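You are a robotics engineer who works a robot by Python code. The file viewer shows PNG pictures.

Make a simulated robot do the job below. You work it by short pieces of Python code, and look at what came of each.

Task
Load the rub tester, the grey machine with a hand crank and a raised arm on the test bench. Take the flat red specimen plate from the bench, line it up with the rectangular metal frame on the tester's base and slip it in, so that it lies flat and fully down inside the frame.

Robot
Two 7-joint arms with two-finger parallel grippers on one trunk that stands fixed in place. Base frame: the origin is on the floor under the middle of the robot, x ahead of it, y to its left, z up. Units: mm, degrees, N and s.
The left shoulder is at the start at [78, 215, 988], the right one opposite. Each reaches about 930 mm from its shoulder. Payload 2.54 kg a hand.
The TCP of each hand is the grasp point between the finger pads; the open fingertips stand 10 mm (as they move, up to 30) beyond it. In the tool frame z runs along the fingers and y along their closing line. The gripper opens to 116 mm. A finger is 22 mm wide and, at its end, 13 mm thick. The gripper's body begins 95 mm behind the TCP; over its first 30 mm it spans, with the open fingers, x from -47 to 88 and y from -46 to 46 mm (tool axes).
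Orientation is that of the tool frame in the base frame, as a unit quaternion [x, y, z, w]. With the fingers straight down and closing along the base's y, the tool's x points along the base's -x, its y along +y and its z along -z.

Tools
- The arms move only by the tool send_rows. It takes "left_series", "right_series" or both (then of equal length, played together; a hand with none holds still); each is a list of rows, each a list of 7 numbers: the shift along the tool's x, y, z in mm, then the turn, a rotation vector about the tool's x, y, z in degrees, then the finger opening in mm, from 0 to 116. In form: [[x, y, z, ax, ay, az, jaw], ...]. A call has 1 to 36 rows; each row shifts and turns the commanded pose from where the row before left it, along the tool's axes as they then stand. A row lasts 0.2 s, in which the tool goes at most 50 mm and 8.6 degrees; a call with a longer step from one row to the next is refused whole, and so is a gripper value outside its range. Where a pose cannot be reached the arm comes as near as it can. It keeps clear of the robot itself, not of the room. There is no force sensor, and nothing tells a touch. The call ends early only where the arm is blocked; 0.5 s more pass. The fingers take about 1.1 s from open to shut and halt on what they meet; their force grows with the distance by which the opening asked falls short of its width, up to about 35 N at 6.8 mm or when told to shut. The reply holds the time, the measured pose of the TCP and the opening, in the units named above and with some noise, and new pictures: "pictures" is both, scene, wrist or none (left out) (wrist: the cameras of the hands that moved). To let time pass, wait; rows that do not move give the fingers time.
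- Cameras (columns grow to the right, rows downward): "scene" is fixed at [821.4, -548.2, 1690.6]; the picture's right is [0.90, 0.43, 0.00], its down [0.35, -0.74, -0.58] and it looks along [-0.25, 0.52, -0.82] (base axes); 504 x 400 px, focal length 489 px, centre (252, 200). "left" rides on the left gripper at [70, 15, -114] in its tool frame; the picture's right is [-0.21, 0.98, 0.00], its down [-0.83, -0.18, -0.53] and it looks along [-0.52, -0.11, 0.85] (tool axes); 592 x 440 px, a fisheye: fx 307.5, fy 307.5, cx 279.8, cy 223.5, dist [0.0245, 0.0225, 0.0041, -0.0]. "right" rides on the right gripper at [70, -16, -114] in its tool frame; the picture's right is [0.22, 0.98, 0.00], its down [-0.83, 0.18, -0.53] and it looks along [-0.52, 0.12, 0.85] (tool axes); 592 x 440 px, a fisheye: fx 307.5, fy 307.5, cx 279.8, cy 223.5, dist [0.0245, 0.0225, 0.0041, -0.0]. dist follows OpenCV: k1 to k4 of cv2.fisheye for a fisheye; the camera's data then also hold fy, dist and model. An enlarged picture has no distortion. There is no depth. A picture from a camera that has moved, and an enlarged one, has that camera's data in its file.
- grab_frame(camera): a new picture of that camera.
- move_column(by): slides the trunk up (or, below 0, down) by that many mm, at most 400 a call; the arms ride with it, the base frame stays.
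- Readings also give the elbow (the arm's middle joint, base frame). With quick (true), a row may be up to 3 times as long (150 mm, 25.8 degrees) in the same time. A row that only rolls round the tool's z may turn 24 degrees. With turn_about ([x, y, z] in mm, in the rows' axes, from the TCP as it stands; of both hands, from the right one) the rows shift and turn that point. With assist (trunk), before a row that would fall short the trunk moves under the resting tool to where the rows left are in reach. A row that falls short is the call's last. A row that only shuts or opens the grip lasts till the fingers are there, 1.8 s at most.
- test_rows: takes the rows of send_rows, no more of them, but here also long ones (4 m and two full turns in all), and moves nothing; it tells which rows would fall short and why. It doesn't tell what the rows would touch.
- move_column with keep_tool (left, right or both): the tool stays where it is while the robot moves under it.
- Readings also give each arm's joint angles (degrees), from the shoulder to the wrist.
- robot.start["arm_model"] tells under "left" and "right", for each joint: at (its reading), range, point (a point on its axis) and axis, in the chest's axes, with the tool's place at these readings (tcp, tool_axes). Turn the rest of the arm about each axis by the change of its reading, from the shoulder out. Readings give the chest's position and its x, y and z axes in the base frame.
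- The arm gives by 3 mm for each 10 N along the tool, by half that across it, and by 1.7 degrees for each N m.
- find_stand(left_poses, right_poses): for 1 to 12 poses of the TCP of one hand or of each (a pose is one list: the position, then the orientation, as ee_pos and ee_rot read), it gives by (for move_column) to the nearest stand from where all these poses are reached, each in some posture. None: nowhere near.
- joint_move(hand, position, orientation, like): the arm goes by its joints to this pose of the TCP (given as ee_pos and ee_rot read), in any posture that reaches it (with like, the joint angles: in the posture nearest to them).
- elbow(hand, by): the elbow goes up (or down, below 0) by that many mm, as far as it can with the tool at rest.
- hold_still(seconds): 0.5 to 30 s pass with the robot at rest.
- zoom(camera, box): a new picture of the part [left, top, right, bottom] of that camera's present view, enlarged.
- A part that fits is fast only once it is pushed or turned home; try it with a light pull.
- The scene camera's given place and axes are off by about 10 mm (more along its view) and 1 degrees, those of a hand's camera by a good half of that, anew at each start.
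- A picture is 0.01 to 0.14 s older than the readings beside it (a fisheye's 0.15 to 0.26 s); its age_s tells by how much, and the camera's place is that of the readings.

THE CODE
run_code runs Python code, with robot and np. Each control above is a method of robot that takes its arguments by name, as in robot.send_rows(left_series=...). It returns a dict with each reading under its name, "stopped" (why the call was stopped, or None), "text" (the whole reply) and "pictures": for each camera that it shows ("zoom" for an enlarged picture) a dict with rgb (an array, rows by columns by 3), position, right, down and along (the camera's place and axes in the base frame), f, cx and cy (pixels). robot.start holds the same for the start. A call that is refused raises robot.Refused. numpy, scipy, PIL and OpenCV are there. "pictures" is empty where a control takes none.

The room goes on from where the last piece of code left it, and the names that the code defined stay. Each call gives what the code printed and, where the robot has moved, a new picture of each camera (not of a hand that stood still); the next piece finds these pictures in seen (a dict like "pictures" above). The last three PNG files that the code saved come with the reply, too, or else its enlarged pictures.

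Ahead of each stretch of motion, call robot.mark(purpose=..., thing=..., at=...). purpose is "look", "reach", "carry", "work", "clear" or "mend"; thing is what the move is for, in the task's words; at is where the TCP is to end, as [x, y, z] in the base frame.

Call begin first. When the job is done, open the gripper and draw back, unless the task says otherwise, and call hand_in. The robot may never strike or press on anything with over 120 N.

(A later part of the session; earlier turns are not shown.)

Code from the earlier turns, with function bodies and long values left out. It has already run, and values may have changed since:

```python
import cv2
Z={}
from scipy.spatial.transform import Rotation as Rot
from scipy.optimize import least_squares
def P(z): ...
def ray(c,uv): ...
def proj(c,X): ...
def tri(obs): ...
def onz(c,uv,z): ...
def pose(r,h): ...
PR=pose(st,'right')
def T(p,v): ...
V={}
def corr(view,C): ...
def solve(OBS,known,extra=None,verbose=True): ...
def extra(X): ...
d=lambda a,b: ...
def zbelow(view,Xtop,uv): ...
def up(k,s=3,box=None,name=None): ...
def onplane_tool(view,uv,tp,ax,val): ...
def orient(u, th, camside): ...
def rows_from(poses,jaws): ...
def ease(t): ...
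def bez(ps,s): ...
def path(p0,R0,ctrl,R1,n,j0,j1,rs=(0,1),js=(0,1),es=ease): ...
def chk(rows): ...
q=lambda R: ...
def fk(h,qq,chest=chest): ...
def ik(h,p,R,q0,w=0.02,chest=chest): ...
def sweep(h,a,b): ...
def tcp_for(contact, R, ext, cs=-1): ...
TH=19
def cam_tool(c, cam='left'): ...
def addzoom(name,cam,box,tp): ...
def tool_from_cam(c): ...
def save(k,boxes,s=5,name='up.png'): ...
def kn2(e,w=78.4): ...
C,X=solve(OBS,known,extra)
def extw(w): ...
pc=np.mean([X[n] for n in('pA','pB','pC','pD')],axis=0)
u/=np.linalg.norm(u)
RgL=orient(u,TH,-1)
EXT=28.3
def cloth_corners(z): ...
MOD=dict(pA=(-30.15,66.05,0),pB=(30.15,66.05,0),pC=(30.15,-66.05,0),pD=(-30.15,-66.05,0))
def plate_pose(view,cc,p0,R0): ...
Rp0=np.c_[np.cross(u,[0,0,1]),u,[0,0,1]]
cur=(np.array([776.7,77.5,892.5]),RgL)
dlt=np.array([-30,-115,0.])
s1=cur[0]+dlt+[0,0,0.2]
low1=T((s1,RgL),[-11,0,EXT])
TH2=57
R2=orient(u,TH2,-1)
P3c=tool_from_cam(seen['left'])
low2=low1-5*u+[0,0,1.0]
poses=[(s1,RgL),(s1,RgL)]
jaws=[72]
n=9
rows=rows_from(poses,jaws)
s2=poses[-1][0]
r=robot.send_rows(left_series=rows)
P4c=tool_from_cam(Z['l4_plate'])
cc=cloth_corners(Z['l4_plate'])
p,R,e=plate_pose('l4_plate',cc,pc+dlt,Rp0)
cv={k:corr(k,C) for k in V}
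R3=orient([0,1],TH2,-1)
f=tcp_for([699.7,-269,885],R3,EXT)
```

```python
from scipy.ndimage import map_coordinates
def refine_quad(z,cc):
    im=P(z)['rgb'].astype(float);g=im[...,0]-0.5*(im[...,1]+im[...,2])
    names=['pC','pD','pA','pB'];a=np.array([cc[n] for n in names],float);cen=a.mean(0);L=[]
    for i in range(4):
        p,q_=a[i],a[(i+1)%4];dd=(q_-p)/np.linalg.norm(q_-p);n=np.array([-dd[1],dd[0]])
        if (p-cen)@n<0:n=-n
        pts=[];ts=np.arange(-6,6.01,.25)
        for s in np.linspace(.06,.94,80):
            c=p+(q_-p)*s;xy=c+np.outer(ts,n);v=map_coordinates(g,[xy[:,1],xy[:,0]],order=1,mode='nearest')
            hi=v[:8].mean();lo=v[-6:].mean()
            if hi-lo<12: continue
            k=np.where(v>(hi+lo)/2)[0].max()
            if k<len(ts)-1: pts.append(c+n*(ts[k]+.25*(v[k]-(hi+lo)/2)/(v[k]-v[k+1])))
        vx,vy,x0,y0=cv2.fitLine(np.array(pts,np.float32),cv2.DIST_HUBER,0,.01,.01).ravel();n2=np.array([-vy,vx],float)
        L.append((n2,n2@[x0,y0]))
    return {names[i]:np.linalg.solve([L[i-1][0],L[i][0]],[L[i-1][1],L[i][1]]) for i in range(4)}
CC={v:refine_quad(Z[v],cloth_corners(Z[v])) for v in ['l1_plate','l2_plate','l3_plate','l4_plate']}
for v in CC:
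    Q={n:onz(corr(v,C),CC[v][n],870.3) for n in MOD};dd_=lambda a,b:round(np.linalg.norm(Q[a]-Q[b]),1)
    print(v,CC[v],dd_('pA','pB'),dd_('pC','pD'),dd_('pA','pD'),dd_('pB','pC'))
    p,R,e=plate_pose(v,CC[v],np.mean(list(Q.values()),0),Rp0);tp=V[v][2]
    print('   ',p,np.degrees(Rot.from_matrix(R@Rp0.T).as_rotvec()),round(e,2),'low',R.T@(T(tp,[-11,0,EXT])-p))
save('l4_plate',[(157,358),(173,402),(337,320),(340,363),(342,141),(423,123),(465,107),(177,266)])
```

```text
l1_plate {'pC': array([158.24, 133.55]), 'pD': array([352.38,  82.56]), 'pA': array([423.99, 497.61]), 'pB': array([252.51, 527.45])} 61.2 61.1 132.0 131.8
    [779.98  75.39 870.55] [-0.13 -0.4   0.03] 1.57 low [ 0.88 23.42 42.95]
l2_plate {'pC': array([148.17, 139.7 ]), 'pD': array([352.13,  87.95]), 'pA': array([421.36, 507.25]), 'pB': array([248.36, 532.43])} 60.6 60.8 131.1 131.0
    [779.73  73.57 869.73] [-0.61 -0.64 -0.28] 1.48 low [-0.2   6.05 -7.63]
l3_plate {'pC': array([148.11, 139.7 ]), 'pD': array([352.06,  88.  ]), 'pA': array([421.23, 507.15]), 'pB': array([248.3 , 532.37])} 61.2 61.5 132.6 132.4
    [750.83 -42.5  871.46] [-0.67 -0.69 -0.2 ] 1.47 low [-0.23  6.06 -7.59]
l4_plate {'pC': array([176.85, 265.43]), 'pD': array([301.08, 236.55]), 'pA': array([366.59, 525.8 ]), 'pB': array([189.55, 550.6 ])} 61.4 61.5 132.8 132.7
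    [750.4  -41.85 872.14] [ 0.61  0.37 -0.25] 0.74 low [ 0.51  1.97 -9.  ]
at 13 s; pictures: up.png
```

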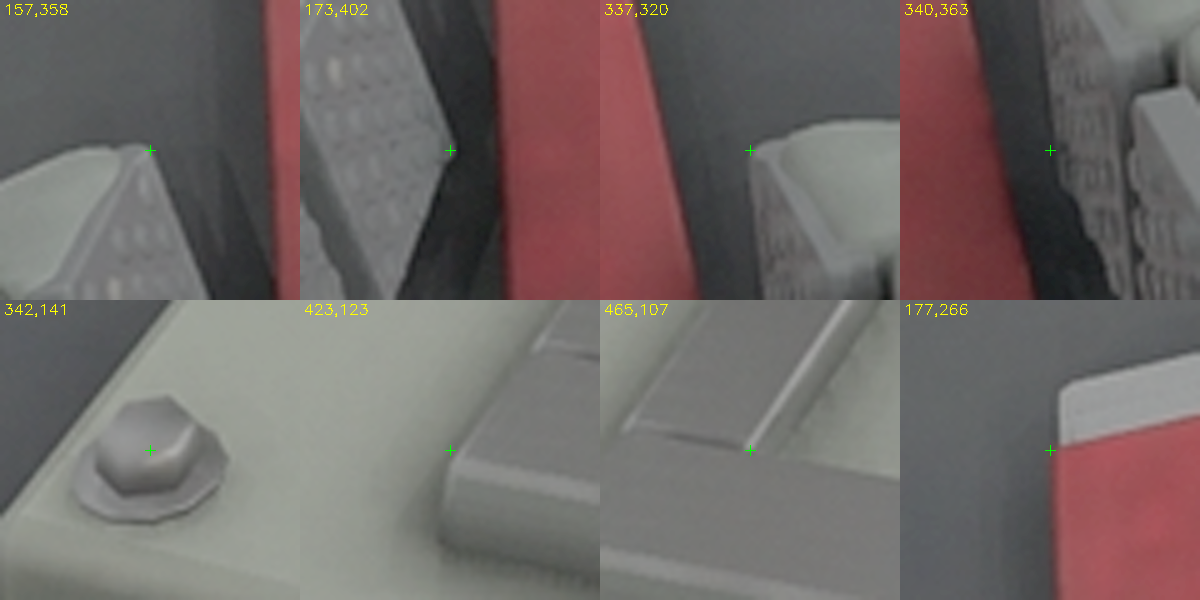

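```python
cur=(np.array([738.2,-26.8,887.8]),R2)
g2=cur[0]+[0,0,1.0]
rows=rows_from([cur,(g2,R2)],[66])+[[0,0,0,0,0,0,50]]
robot.mark(purpose='reach',thing='red specimen plate',at=[float(a) for a in g2])
r=robot.send_rows(left_series=rows);print(r['left_width'],r['left_ee_pos'],r['stopped'])
addzoom('l5_plate','left',[130,0,470,340],None);P5c=tool_from_cam(Z['l5_plate']);V['l5_plate']=(P(Z['l5_plate']),'left',P5c)
CC['l5_plate']=refine_quad(Z['l5_plate'],cloth_corners(Z['l5_plate']))
p,R,e=plate_pose('l5_plate',CC['l5_plate'],pc+dlt,Rp0);low=R.T@(T(P5c,[-11,0,EXT])-p)
print(P5c[0],p,np.degrees(Rot.from_matrix(R@Rp0.T).as_rotvec()),e,'low',low)
fc=np.mean([X[n] for n in('iA','iB','iC','iD')],axis=0);fu=X['iA']+X['iB']-X['iC']-X['iD'];fu[2]=0;fu/=np.linalg.norm(fu);print(fc,fu)
R3=orient(fu,TH2,-1)
f=tcp_for(fc+low[1]*fu+[0,0,0.5],R3,EXT);hf=f+[0,0,16]
poses,jaws=path(g2,R2,[g2+[0,0,70],g2*0.5+hf*0.5+[0,0,45],hf+[0,5,25],hf],R3,20,50,50,rs=(0.12,0.85))
rows=rows_from(poses,jaws);chk(rows)
# lowest clearance of the plate's corners over the tester
pin=R2.T@(p-g2);Rin=R2.T@R
for pp,RR in poses[::2]:
    cs=np.array([pp+RR@(pin+Rin@np.array([a,b,-10])) for a in(-31,31) for b in(-75,75)]);print(cs[:,1].min().round(),cs[:,2].min().round(),end=' | ')
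t=robot.test_rows(left_series=rows+rows_from([(hf,R3),(f,R3)],[50]))['text'];print(t)
if 57<r['left_width']<62 and 'every row is in reach' in t and -10<low[2]<-5:
    robot.mark(purpose='carry',thing='red specimen plate',at=[float(a) for a in f])
    r=robot.send_rows(left_series=rows);print(r['text']);cmd=(hf,R3)
    addzoom('l6_plate','left',[130,30,430,400],None);P6c=tool_from_cam(Z['l6_plate']);V['l6_plate']=(P(Z['l6_plate']),'left',P6c)
    addzoom('s6_f','scene',[195,250,335,390],None)
```

```text
59.7 [739.4, -25.7, 887.6] None
l5_plate [ 689.9    6.  1009.4] 399.8 252.6 405.0
[739.08 -27.79 888.69] [752.22 -42.9  872.06] [ 0.58  0.38 -0.02] 0.6615536347590592 low [-0.14  2.15 -8.01]
[ 699.65 -270.01  884.83] [-0.  1.  0.]
20 rows, max step 23.3 3.9
-120.0 861.0 | -121.0 873.0 | -131.0 890.0 | -155.0 905.0 | -193.0 916.0 | -238.0 920.0 | -282.0 919.0 | -316.0 915.0 | -335.0 909.0 | -344.0 903.0 | -346.0 898.0 | every row is in reach
clock: 19.2
left_ee_pos: [702.6, -251.6, 926.8]
left_ee_rot: [0.622, -0.621, 0.339, 0.336]
left_width: 59.7
left_joint angles: [95.9, -10.5, -88.7, 26.0, -38.9, 63.2, -63.4]
left_elbow: [415.3, 131.4, 1024.6]
right_ee_pos: [368.9, -174.5, 1116.9]
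right_ee_rot: [0.001, 1.0, 0.0, 0.001]
right_width: 116.0
right_joint angles: [-13.6, 141.0, 56.6, 101.4, -33.2, 102.9, -128.6]
right_elbow: [157.2, -420.9, 1259.8]
left joints allow a turn about the tool's z of: [110.0, -240.0]
trunk travel left (down, up): [-225.0, 64.0]
chest position: [47.6, -1.3, 985.5]
chest axes: [[1.0, 0.0, -0.0001], [0.0, 1.0, 0.0], [0.0001, 0.0, 1.0]]
l6_plate [ 684.1 -193.3 1047.9] 402.4 295.4 313.0
s6_f [ 821.4 -548.2 1690.6] 1396.2 214.9 -142.9
at 19 s; pictures: scene, left, 070_zoom.png, 073_zoom.png, 074_zoom.png
```

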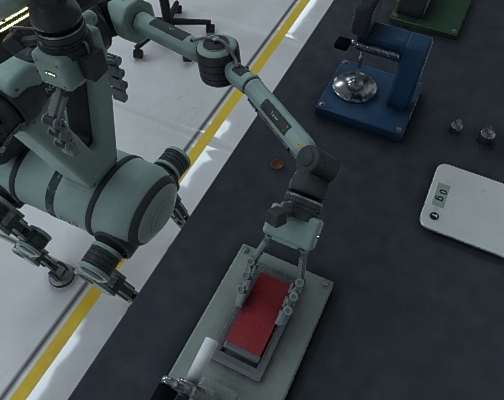

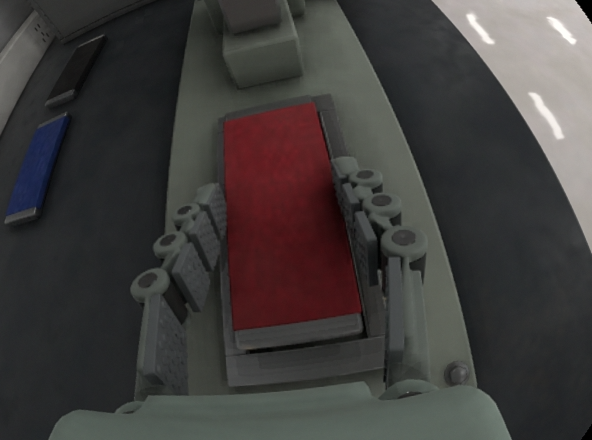

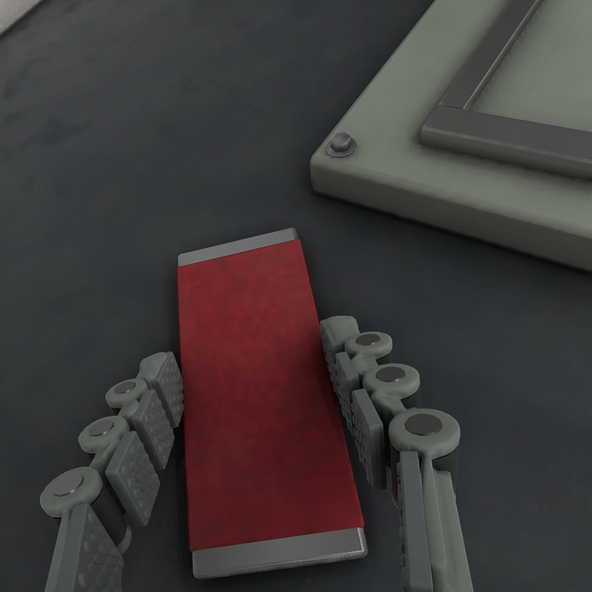

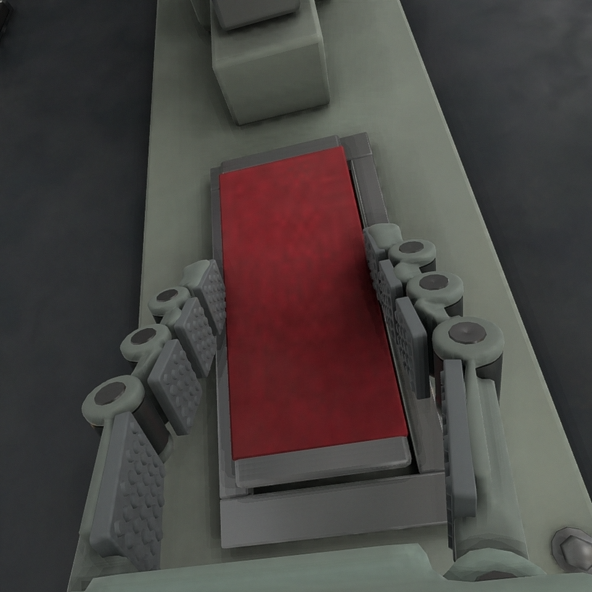

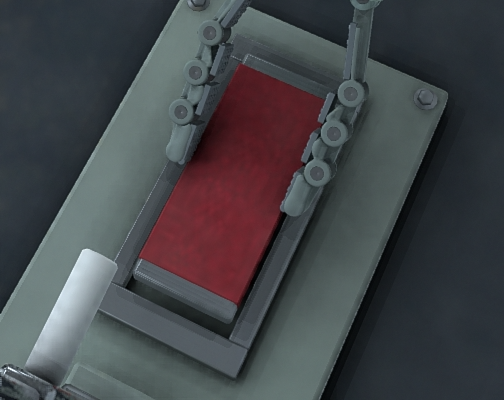

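```python
addzoom('l6_far','left',[205,75,355,160],P6c)
addzoom('l6_near','left',[215,290,400,400],P6c)
addzoom('s6_far','scene',[200,315,284,390],None)
CC['l6_plate']=refine_quad(Z['l6_plate'],cloth_corners(Z['l6_plate']))
Rf0=np.c_[np.cross(fu,[0,0,1]),fu,[0,0,1]]
p6,R6,e=plate_pose('l6_plate',CC['l6_plate'],fc+[0,0,24],Rf0)
print(P6c[0],hf,p6,np.degrees(Rot.from_matrix(R6@Rf0.T).as_rotvec()),e,'low',R6.T@(T(P6c,[-11,0,EXT])-p6))
for v in ['l6_far','l6_near','s6_far']:
    c=corr(v,C);print(v,{n:proj(c,X[n])[0].round(1).tolist() for n in('fA','fB','fC','iA','iB','iC','iD')})
```

```text
l6_far [ 684.1 -193.3 1047.9] 1105.1 295.1 704.4
l6_near [ 684.1 -193.3 1047.9] 851.1 202.1 -83.8
s6_far [ 821.4 -548.2 1690.6] 2606.3 305.3 -613.3
[ 699.9  -250.86  927.21] [ 699.57 -250.12  925.97] [ 700.01 -270.94  910.49] [ 0.7  -0.28 -0.01] 0.5831143977821682 low [-0.02  2.21 -7.93]
l6_far {'fA': [767.3, 1282.9], 'fB': [96.1, 1361.6], 'fC': [57.5, 320.3], 'iA': [640.6, 1156.5], 'iB': [168.6, 1214.4], 'iC': [115.8, 372.2], 'iD': [441.9, 296.4]}
l6_near {'fA': [565.8, 361.7], 'fB': [48.8, 422.3], 'fC': [19.1, -379.6], 'iA': [468.2, 264.4], 'iB': [104.7, 309.0], 'iC': [64.0, -339.7], 'iD': [315.1, -398.1]}
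s6_far {'fA': [344.0, -284.1], 'fB': [590.2, -178.1], 'fC': [343.5, 359.0], 'iA': [355.0, -230.5], 'iB': [537.5, -148.8], 'iC': [332.5, 286.7], 'iD': [135.0, 189.4]}
at 19 s; pictures: 076_zoom.png, 077_zoom.png, 078_zoom.png
```

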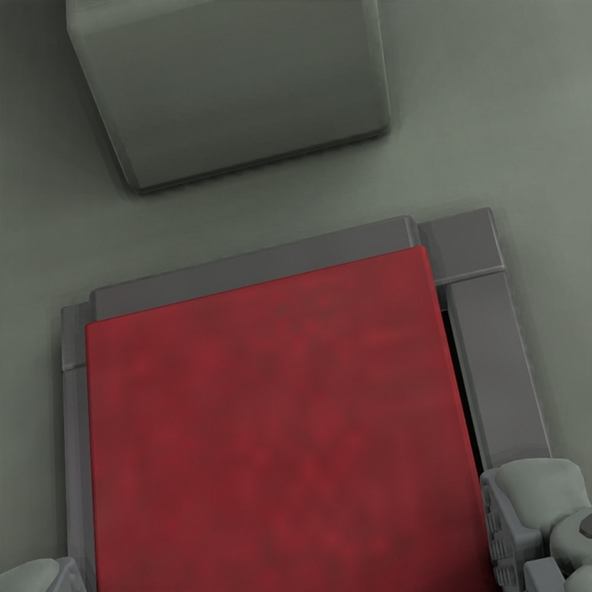

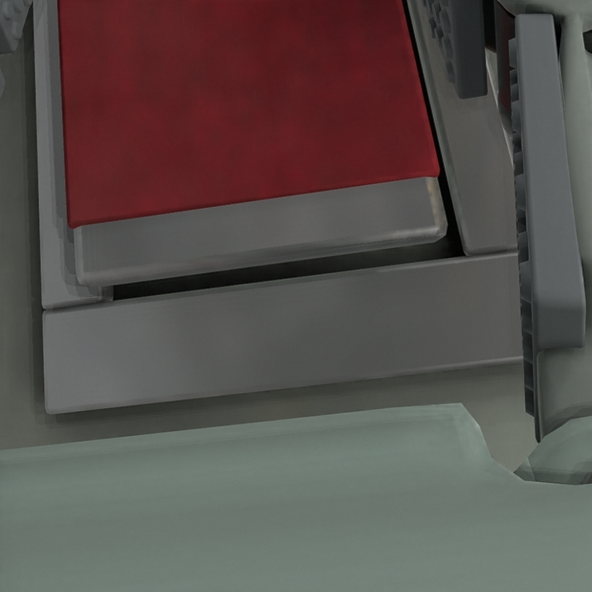

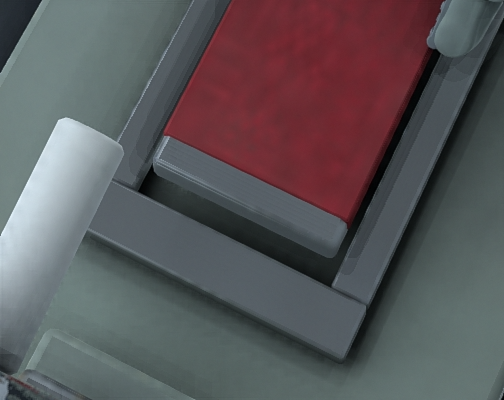

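```python
FO=[('l6_far',(61,307),(45,-95)),('l6_far',(62,370),(45,-78)),('l6_far',(491.5,207),(-45,-95)),('l6_far',(506,268),(-45,-78)),('l6_far',(447,283),(-33,-78)),
    ('l6_near',(46,414),(45,95)),('l6_near',(42,310),(45,78)),('l6_near',(108,301.5),(33,78)),('l6_near',(466,256),(-33,78))]
def frame_pose(FO,flat=False):
    cvs={v:corr(v,C) for v,_,_ in FO}
    def f_(x):
        R=Rot.from_rotvec(x[3:]).as_matrix()@Rf0
        return np.concatenate([proj(cvs[v],x[:3]+R@np.array([*m,0]))[0]-uv for v,uv,m in FO]+[x[3:5]*(1e4 if flat else 0)])
    s=least_squares(f_,np.r_[fc,0,0,0]);return s.x[:3],Rot.from_rotvec(s.x[3:]).as_matrix()@Rf0,s.fun
for flat in (False,True):
    pf,Rf,e=frame_pose(FO,flat);print(pf,np.degrees(Rot.from_matrix(Rf@Rf0.T).as_rotvec()),e.round(1))
    print(' plate in frame',Rf.T@(p6-pf),np.degrees(Rot.from_matrix(Rf.T@R6).as_rotvec()))
# scene cross-check by triangulating the cloth corners with the hand view
cv={k:corr(k,C) for k in V}
for n,v,uv in [('pC','s6_far',(346,221)),('pD','s6_far',(163,135)),('pA','s6_f',(241,65))]:
    print(n,tri([(cv[v],uv),(cv['l6_plate'],CC['l6_plate'][n])]),p6+R6@np.array(MOD[n]))
for n,v,uv,v2,uv2 in [('fC','s6_far',(344,359),'l6_far',(61,307)),('iD','s6_far',(135,190),'l6_far',(447,283)),('iA','s_frame2',(147,154),'l6_near',(466,256)),('iB','s_frame2',(339,240),'l6_near',(108,301.5))]:
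    print(n,tri([(cv[v],uv),(cv[v2],uv2)]),X[n])
# metal ends of the plate
for v,uvs in [('l6_far',[(92,291),(411,215)]),('l6_near',[(79,284),(446,237)])]:
    for uv in uvs:
        o,d_=ray(cv[v],uv);o=R6.T@(o-p6);d_=R6.T@d_;print(v,o+d_*(-1-o[2])/d_[2])
```

```text
[ 698.91 -271.43  886.08] [-0.4   0.   -0.38] [-0.6 -0.2  0.4  0.3 -0.2 -1.2  1.6  1.3 -1.5  0.4  0.6 -0.4  1.3 -0.6 -2.9  0.2  1.1  0.2 -0.   0. ]
 plate in frame [ 1.09  0.32 24.41] [ 1.1  -0.29  0.36]
[ 698.8  -271.51  886.51] [-0.   0.  -0.3] [-0.2  0.5  0.7  0.5 -0.3 -0.8  1.6  1.2 -1.4  0.3 -0.3  0.2  0.6 -0.7 -3.3 -0.1  2.7 -0.9 -0.1  0. ]
 plate in frame [ 1.21  0.57 23.97] [ 0.7  -0.28  0.29]
pC (array([ 730.98, -335.73,  910.62]), [0.6, 0.6]) [ 730.42 -336.87  909.84]
pD (array([ 670.76, -336.42,  909.97]), [0.8, 0.8]) [ 670.12 -337.1   909.54]
pA (array([ 670.49, -204.94,  909.23]), [1.1, 1.1]) [ 669.59 -205.01  911.14]
fC (array([ 744.44, -365.74,  887.03]), [1.1, 1.1]) [ 745.11 -364.96  884.88]
iD (array([ 666.38, -348.75,  887.03]), [0.9, 0.9]) [ 666.78 -348.02  884.87]
iA (array([ 666.55, -193.35,  887.65]), [0.1, 0.1]) [ 666.17 -192.04  884.9 ]
iB (array([ 732.14, -193.08,  885.25]), [0.6, 0.6]) [ 732.49 -192.31  884.78]
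l6_far [ 29.13 -74.19  -1.  ]
l6_far [-29.25 -74.35  -1.  ]
l6_near [29.02 74.83 -1.  ]
l6_near [-28.8   75.22  -1.  ]
at 19 s; pictures: none, as the robot has not moved
```

```python
R4=Rot.from_euler('z',-0.25,degrees=True).as_matrix()@R3
dxy=np.array([-1.1,-0.5,0]);f2=hf+dxy+[0,0,-16.6]
poses,jaws=path(hf,R3,[hf+dxy+[0,0,-4],hf+dxy+[0,0,-13],f2],R4,6,50,50,rs=(0,.6))
rows=rows_from(poses,jaws);chk(rows)
robot.mark(purpose='carry',thing='red specimen plate',at=[float(a) for a in f2])
r=robot.send_rows(left_series=rows);print(r['text']);cmd=(f2,R4)
addzoom('l7_plate','left',[130,30,430,400],None);P7c=tool_from_cam(Z['l7_plate']);V['l7_plate']=(P(Z['l7_plate']),'left',P7c)
addzoom('s7_f','scene',[195,250,335,390],None)
CC['l7_plate']=refine_quad(Z['l7_plate'],cloth_corners(Z['l7_plate']))
p7,R7,e=plate_pose('l7_plate',CC['l7_plate'],fc+[0,0,8],Rf0)
print(P7c[0],p7,np.degrees(Rot.from_matrix(R7@Rf0.T).as_rotvec()),e,'low',R7.T@(T(P7c,[-11,0,EXT])-p7))
```

```text
6 rows, max step 4.2 0.1
clock: 20.6
left_ee_pos: [699.8, -251.3, 912.6]
left_ee_rot: [0.621, -0.621, 0.34, 0.338]
left_width: 59.7
left_joint angles: [94.5, -9.4, -88.8, 28.3, -39.3, 61.5, -63.6]
left_elbow: [417.1, 138.8, 1012.4]
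right_ee_pos: [368.6, -174.4, 1117.0]
right_ee_rot: [0.001, 1.0, 0.0, 0.001]
right_width: 116.0
right_joint angles: [-13.6, 141.0, 56.6, 101.4, -33.2, 102.9, -128.6]
right_elbow: [157.2, -420.9, 1259.8]
left joints allow a turn about the tool's z of: [110.0, -240.0]
trunk travel left (down, up): [-225.0, 64.0]
chest position: [47.3, -1.2, 985.6]
chest axes: [[1.0, 0.0, 0.0003], [0.0, 1.0, -0.0001], [-0.0003, 0.0001, 1.0]]
l7_plate [ 683.1 -192.5 1032.7] 402.4 295.4 313.0
s7_f [ 821.4 -548.2 1690.6] 1396.2 214.9 -142.9
[ 698.68 -250.66  912.27] [ 698.77 -270.82  895.7 ] [ 0.45 -0.21 -0.04] 0.6451804016261633 low [-0.03  2.21 -7.98]
at 21 s; pictures: scene, left, 080_zoom.png, 081_zoom.png
```

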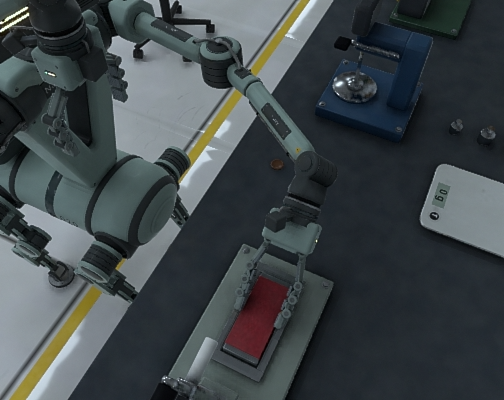

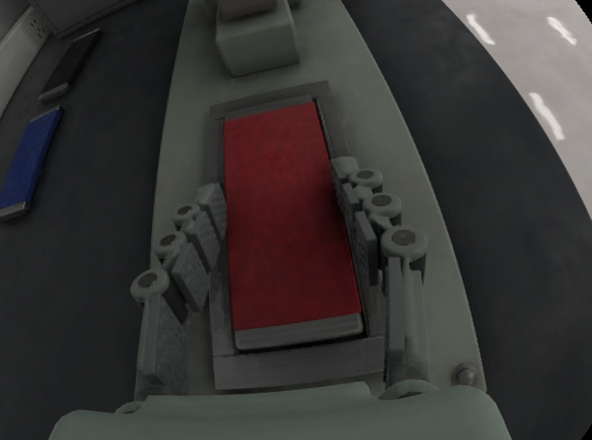

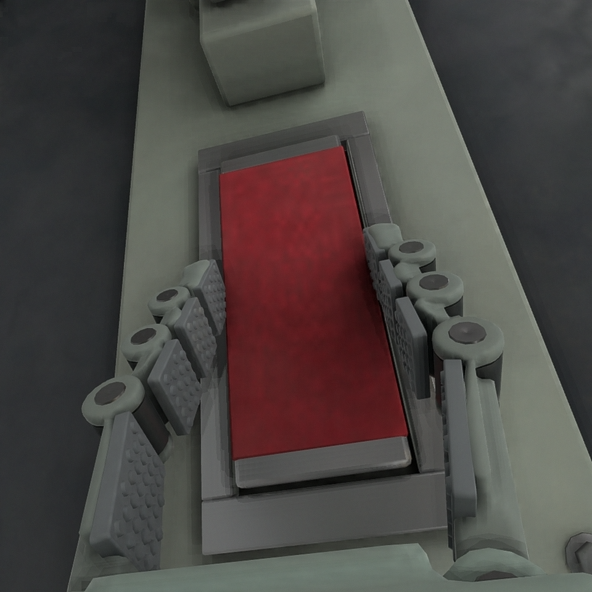

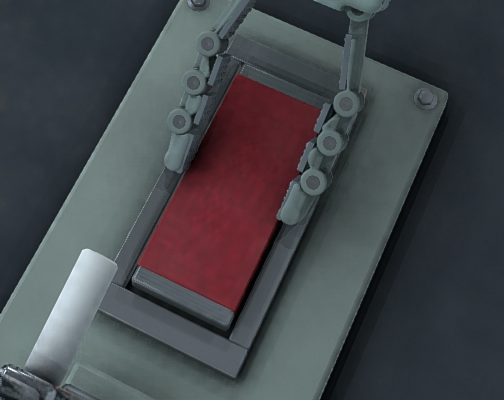

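```python
addzoom('l7_far','left',[195,65,355,160],P7c)
addzoom('l7_near','left',[205,290,400,400],P7c)
addzoom('s7_mid','scene',[225,285,309,350],None)
cv={k:corr(k,C) for k in V}
for v in ['l7_far','l7_near']:
    print(v,[(m,proj(cv[v],pf+Rf@np.array([*m,0]))[0].round().tolist()) for v0,_,m in FO if v0[2:]==v[2:]])
```

```text
l7_far [ 683.1 -192.5 1032.7] 1021.6 314.3 696.6
l7_near [ 683.1 -192.5 1032.7] 806.5 222.5 -64.0
s7_mid [ 821.4 -548.2 1690.6] 2932.1 162.0 -505.0
l7_far [((45, -95), [66.0, 282.0]), ((45, -78), [67.0, 342.0]), ((-45, -95), [487.0, 181.0]), ((-45, -78), [503.0, 240.0]), ((-33, -78), [442.0, 255.0])]
l7_near [((45, 95), [36.0, 420.0]), ((45, 78), [34.0, 311.0]), ((33, 78), [99.0, 303.0]), ((-33, 78), [476.0, 254.0])]
at 21 s; pictures: 083_zoom.png, 084_zoom.png, 085_zoom.png
```

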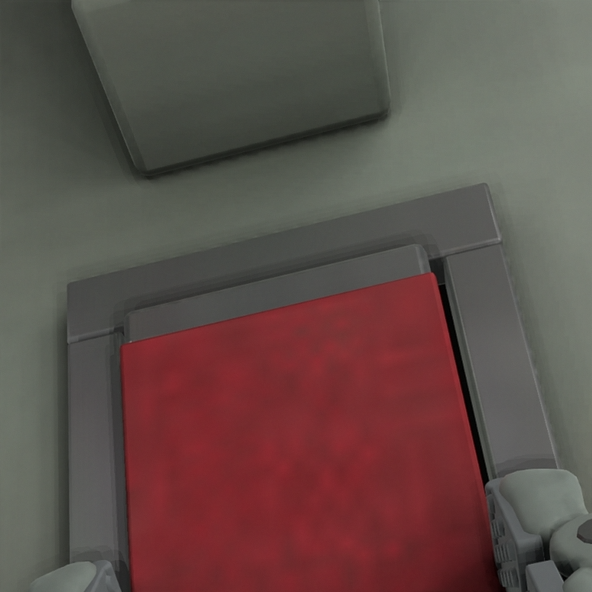

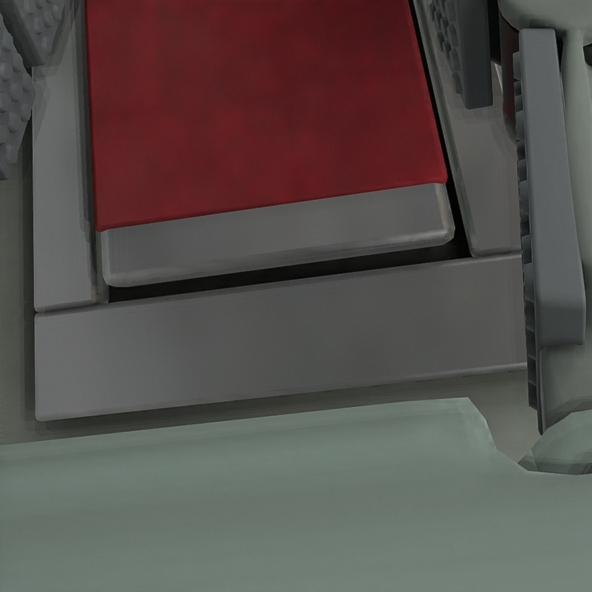

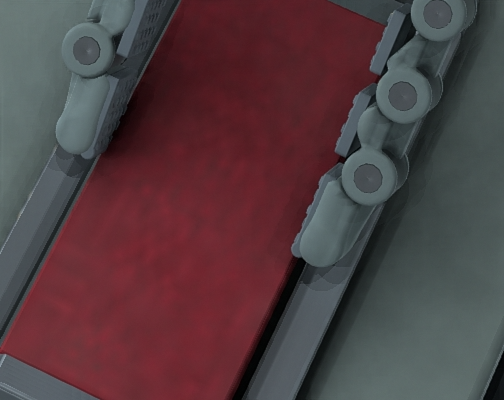

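```python
FO7=[('l7_far',(67,283),(45,-95)),('l7_far',(67,343),(45,-78)),('l7_far',(486,183),(-45,-95)),('l7_far',(502,243),(-45,-78)),('l7_far',(445,256),(-33,-78)),
    ('l7_near',(36,421),(45,95)),('l7_near',(34,313),(45,78)),('l7_near',(102,304),(33,78)),('l7_near',(473,257),(-33,78))]
for flat in (False,True):
    pf7,Rf7,e=frame_pose(FO7,flat);print(pf7,np.degrees(Rot.from_matrix(Rf7@Rf0.T).as_rotvec()),e.round(1))
    print(' plate in frame',Rf7.T@(p7-pf7),np.degrees(Rot.from_matrix(Rf7.T@R7).as_rotvec()))
    print(' bottom corners',[ (Rf7.T@(p7+R7@np.array([a,b,-10])-pf7)).round(1).tolist() for a in(-30.3,30.3) for b in(-75,75)])
```

```text
[ 698.96 -271.2   885.78] [-0.41 -0.13 -0.42] [-0.7 -0.2  0.   0.3  1.6 -0.3  1.3 -0.1 -2.6  0.9  0.8 -0.2  1.4 -0.8 -2.9  0.2  1.   0.2 -0.  -0. ]
 plate in frame [-0.18  0.3   9.93] [ 0.86 -0.08  0.37]
 bottom corners [[-30.0, -74.7, -1.2], [-31.0, 75.2, 1.0], [30.6, -74.3, -1.2], [29.6, 75.6, 1.1]]
[ 698.86 -271.27  886.2 ] [-0.   -0.   -0.35] [-0.1  1.   0.5  1.   1.4 -0.1  1.2 -0.5 -2.6  0.7 -0.3  0.3  0.5 -1.  -3.4 -0.1  2.6 -1.  -0.1 -0. ]
 plate in frame [-0.09  0.45  9.5 ] [ 0.45 -0.21  0.31]
 bottom corners [[-30.0, -74.6, -1.2], [-30.8, 75.4, -0.0], [30.6, -74.3, -1.0], [29.8, 75.7, 0.2]]
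at 21 s; pictures: none, as the robot has not moved
```

```python
robot.mark(purpose='clear',thing='red specimen plate',at=[float(a) for a in f2])
r=robot.send_rows(left_series=[[0,0,0,0,0,0,63],[0,0,0,0,0,0,63],[0,0,0,0,0,0,70]]);print(r['text'])
addzoom('l8_plate','left',[130,30,430,400],None);P8c=tool_from_cam(Z['l8_plate']);V['l8_plate']=(P(Z['l8_plate']),'left',P8c)
addzoom('s8_f','scene',[195,250,335,390],None)
CC['l8_plate']=refine_quad(Z['l8_plate'],cloth_corners(Z['l8_plate']))
p8,R8,e=plate_pose('l8_plate',CC['l8_plate'],fc+[0,0,3],Rf0)
print(P8c[0],p8,np.degrees(Rot.from_matrix(R8@Rf0.T).as_rotvec()),e)
```

```text
clock: 21.8
left_ee_pos: [699.6, -251.8, 911.3]
left_ee_rot: [0.621, -0.621, 0.338, 0.339]
left_width: 69.5
left_joint angles: [94.4, -9.4, -88.8, 28.1, -39.3, 61.6, -63.6]
left_elbow: [417.1, 138.8, 1012.4]
right_ee_pos: [368.5, -174.4, 1117.0]
right_ee_rot: [0.001, 1.0, 0.0, 0.001]
right_width: 116.0
right_joint angles: [-13.6, 141.0, 56.6, 101.4, -33.2, 102.9, -128.6]
right_elbow: [157.2, -420.9, 1259.8]
left joints allow a turn about the tool's z of: [110.0, -240.0]
trunk travel left (down, up): [-225.0, 64.0]
chest position: [47.3, -1.2, 985.6]
chest axes: [[1.0, 0.0, 0.0003], [0.0, 1.0, -0.0001], [-0.0003, 0.0001, 1.0]]
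l8_plate [ 682.7 -193.5 1031.7] 402.4 295.4 313.0
s8_f [ 821.4 -548.2 1690.6] 1396.2 214.9 -142.9
[ 698.21 -251.67  911.26] [ 697.34 -271.84  891.15] [ 0.49 -0.07 -0.05] 0.7245114863065396
at 22 s; pictures: scene, left, 087_zoom.png, 088_zoom.png
```

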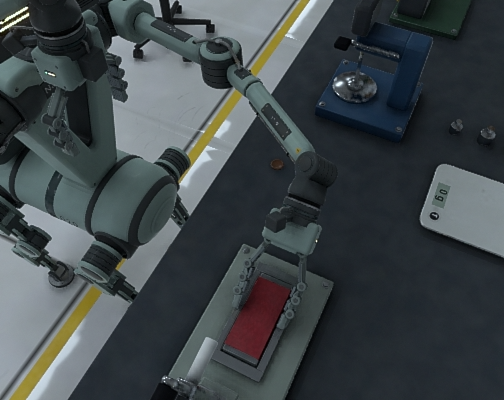

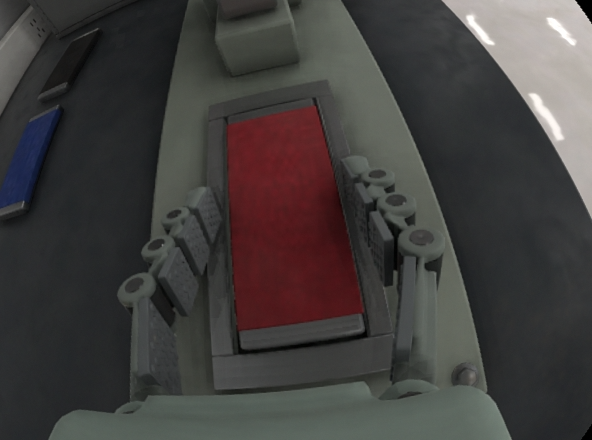

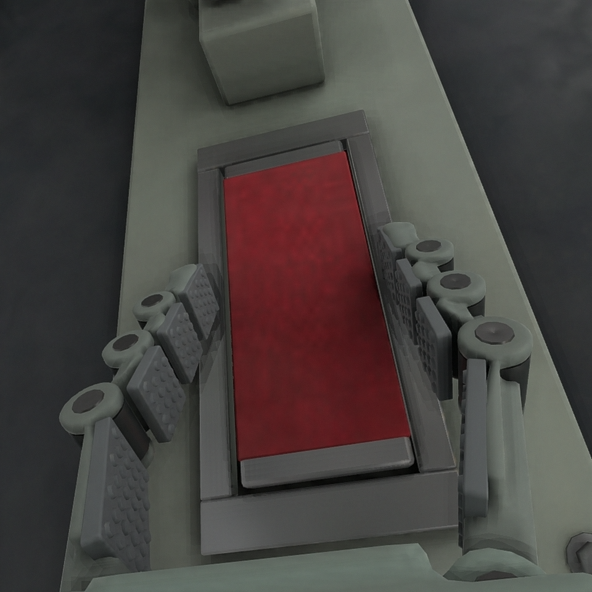

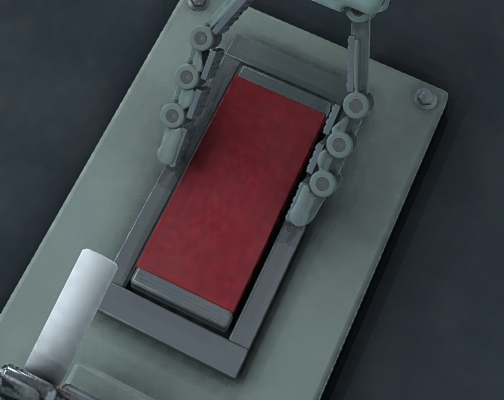

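```python
FO8=[('l8_plate',(197,149),(45,-95)),('l8_plate',(363,110),(-45,-95)),('l8_plate',(202,556),(45,95)),('l8_plate',(201,500),(45,78)),('l8_plate',(457,469),(-45,78)),('l8_plate',(460,524),(-45,95)),('l8_plate',(197,172),(45,-78)),('l8_plate',(369,132),(-45,-78))]
pf8,Rf8,e=frame_pose(FO8,True);print(pf8,e.round(1));print('plate in frame',Rf8.T@(p8-pf8),np.degrees(Rot.from_matrix(Rf8.T@R8).as_rotvec()))
cv={k:corr(k,C) for k in V}
# scene camera (fixed): cloth top on the bench at the start vs now, triangulated with hand views
for n,uv in [('pC',(233,312)),('pD',(138,268)),('pA',(237,77)),('pB',(326,114))]:
    print(n,tri([(cv['s8_f'],uv),(cv['l8_plate'],CC['l8_plate'][n])]))
for n,uv in [('pC',(373,307)),('pD',(236,340)),('pB',(264,57))]:
    print('bench',n,tri([(cv['s4_f'],uv),(cv['l4_plate'],CC['l4_plate'][n])]))
print('frame',tri([(cv['s8_f'],(237,377)),(cv['l8_plate'],(197,149))]))
addzoom('s8_far','scene',[200,315,284,390],None)
addzoom('s8_corner','scene',[290,265,350,325],None)
addzoom('r8','right',[110,260,260,350],PR)
```

```text
[ 699.31 -272.77  884.91] [ 0.3  1.1 -0.4  1.  -3.5 -2.9 -2.6 -1.1 -3.1 -1.3  8.5  1.   0.4  1.7 -0.4  2.5 -0.2  0. ]
plate in frame [-1.98  0.91  6.24] [ 0.5  -0.07  0.58]
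pC (array([ 728.44, -335.65,  892.26]), [0.9, 0.9])
pD (array([ 668.7 , -336.61,  891.47]), [1.5, 1.5])
pA (array([ 668.2 , -205.6 ,  891.92]), [1.2, 1.2])
pB (array([ 727.64, -205.06,  893.07]), [1.0, 1.0])
bench pC (array([815.62, -71.77, 872.21]), [0.0, 0.0])
bench pD (array([ 769.76, -111.18,  872.  ]), [0.2, 0.2])
bench pB (array([730.59,  27.82, 872.13]), [0.3, 0.3])
frame (array([ 744.34, -365.28,  887.48]), [1.7, 1.7])
s8_far [ 821.4 -548.2 1690.6] 2606.3 305.3 -613.3
s8_corner [ 821.4 -548.2 1690.6] 3257.9 -201.3 -433.3
r8 [ 297.9 -189.2 1231.1] 1020.1 657.9 -10.2
at 22 s; pictures: 090_zoom.png, 091_zoom.png, 092_zoom.png
```

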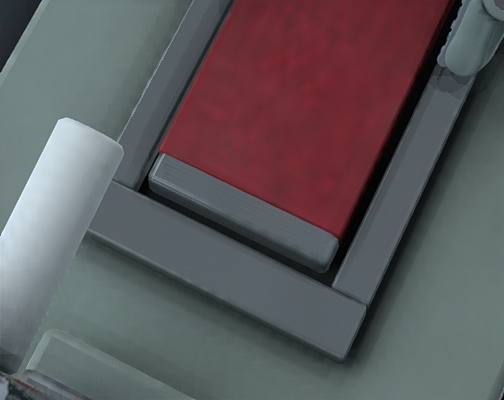

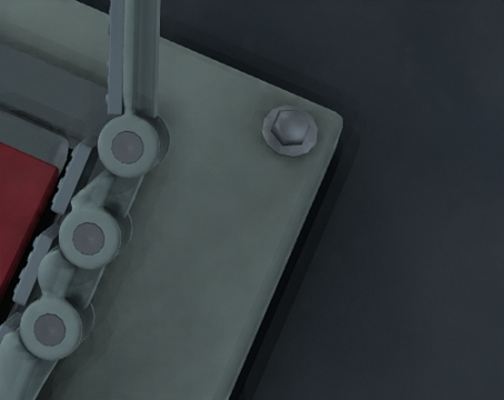

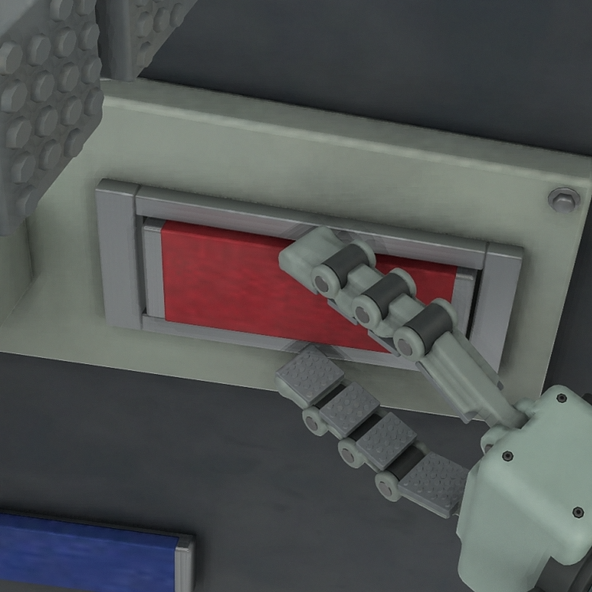

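```python
Xt=onz(cv['l5_plate'],(312,159),879.5);print('base thickness',Xt,zbelow('l5_plate',Xt,(314,192)))
Xt=onz(cv['r_f2'],(473,108),878);print('base thickness',zbelow('r_f2',Xt,(478,53)))
end=f2+[-45,65,105]
poses,jaws=path(f2,R4,[f2+[0,10,50],end],R4,9,70,116,js=(0.15,0.9))
rows=rows_from(poses,jaws);chk(rows)
t=robot.test_rows(left_series=rows)['text'];print(t)
if 'every row is in reach' in t:
    robot.mark(purpose='clear',thing='red specimen plate',at=[float(a) for a in end])
    r=robot.send_rows(left_series=rows);print(r['text'])
    addzoom('s9_f','scene',[195,250,335,390],None)
    addzoom('r9','right',[110,260,260,350],PR)
    addzoom('l9','left',[180,60,420,300],None)
```

```text
base thickness [ 788.11 -152.35  879.5 ] (np.float64(-18.5), np.float64(0.2))
base thickness (np.float64(-19.7), np.float64(0.5))
9 rows, max step 21.4 0.0
every row is in reach
clock: 24.1
left_ee_pos: [653.0, -186.7, 1014.5]
left_ee_rot: [-0.62, 0.622, -0.34, -0.337]
left_width: 115.5
left_joint angles: [104.4, 8.4, -89.4, 55.5, -38.7, 58.7, -50.5]
left_elbow: [416.6, 248.2, 1078.0]
right_ee_pos: [368.9, -174.7, 1116.9]
right_ee_rot: [0.001, 1.0, 0.001, 0.001]
right_width: 116.0
right_joint angles: [-13.7, 140.7, 56.5, 102.2, -33.4, 102.3, -128.5]
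right_elbow: [156.3, -422.9, 1262.3]
left joints allow a turn about the tool's z of: [130.0, -250.0]
trunk travel left (down, up): [-225.0, 64.0]
chest position: [49.8, -0.8, 990.6]
chest axes: [[1.0, 0.0, -0.0001], [0.0, 1.0, 0.0002], [0.0001, -0.0002, 1.0]]
s9_f [ 821.4 -548.2 1690.6] 1396.2 214.9 -142.9
r9 [ 298.3 -189.5 1231. ] 1020.1 657.9 -10.2
l9 [ 637.2 -129.2 1135.4] 655.0 240.9 411.6
at 24 s; pictures: scene, left, 095_zoom.png, 096_zoom.png, 097_zoom.png
```

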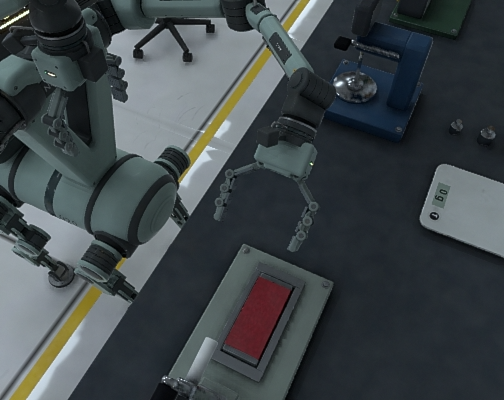

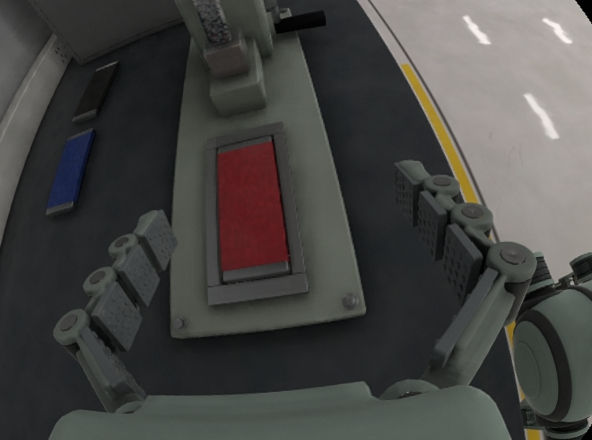

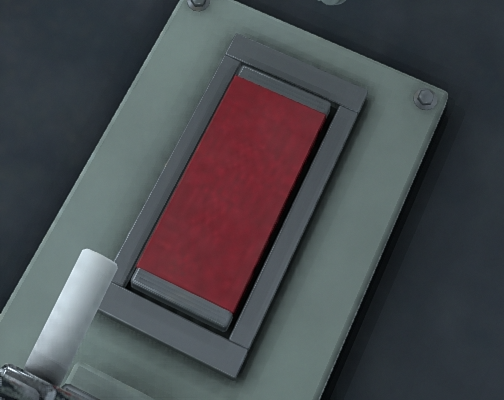

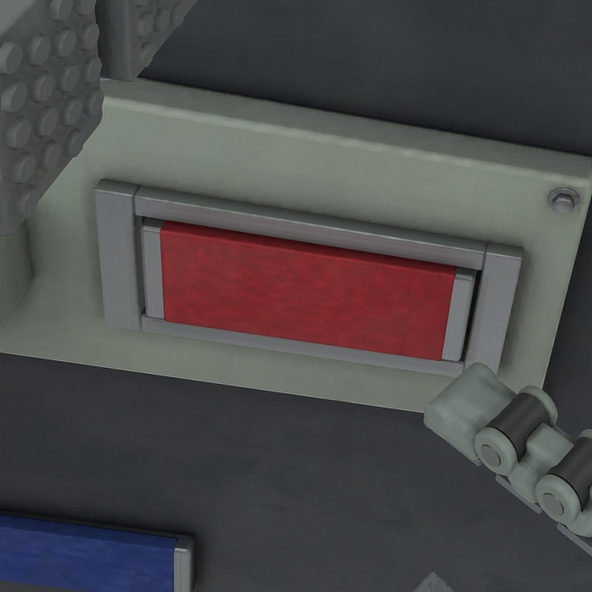

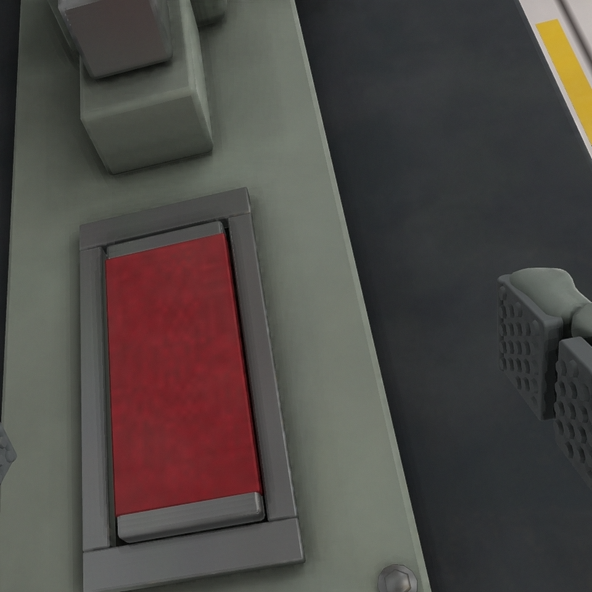

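Request:
hand_in()

```text
Handed in.
```

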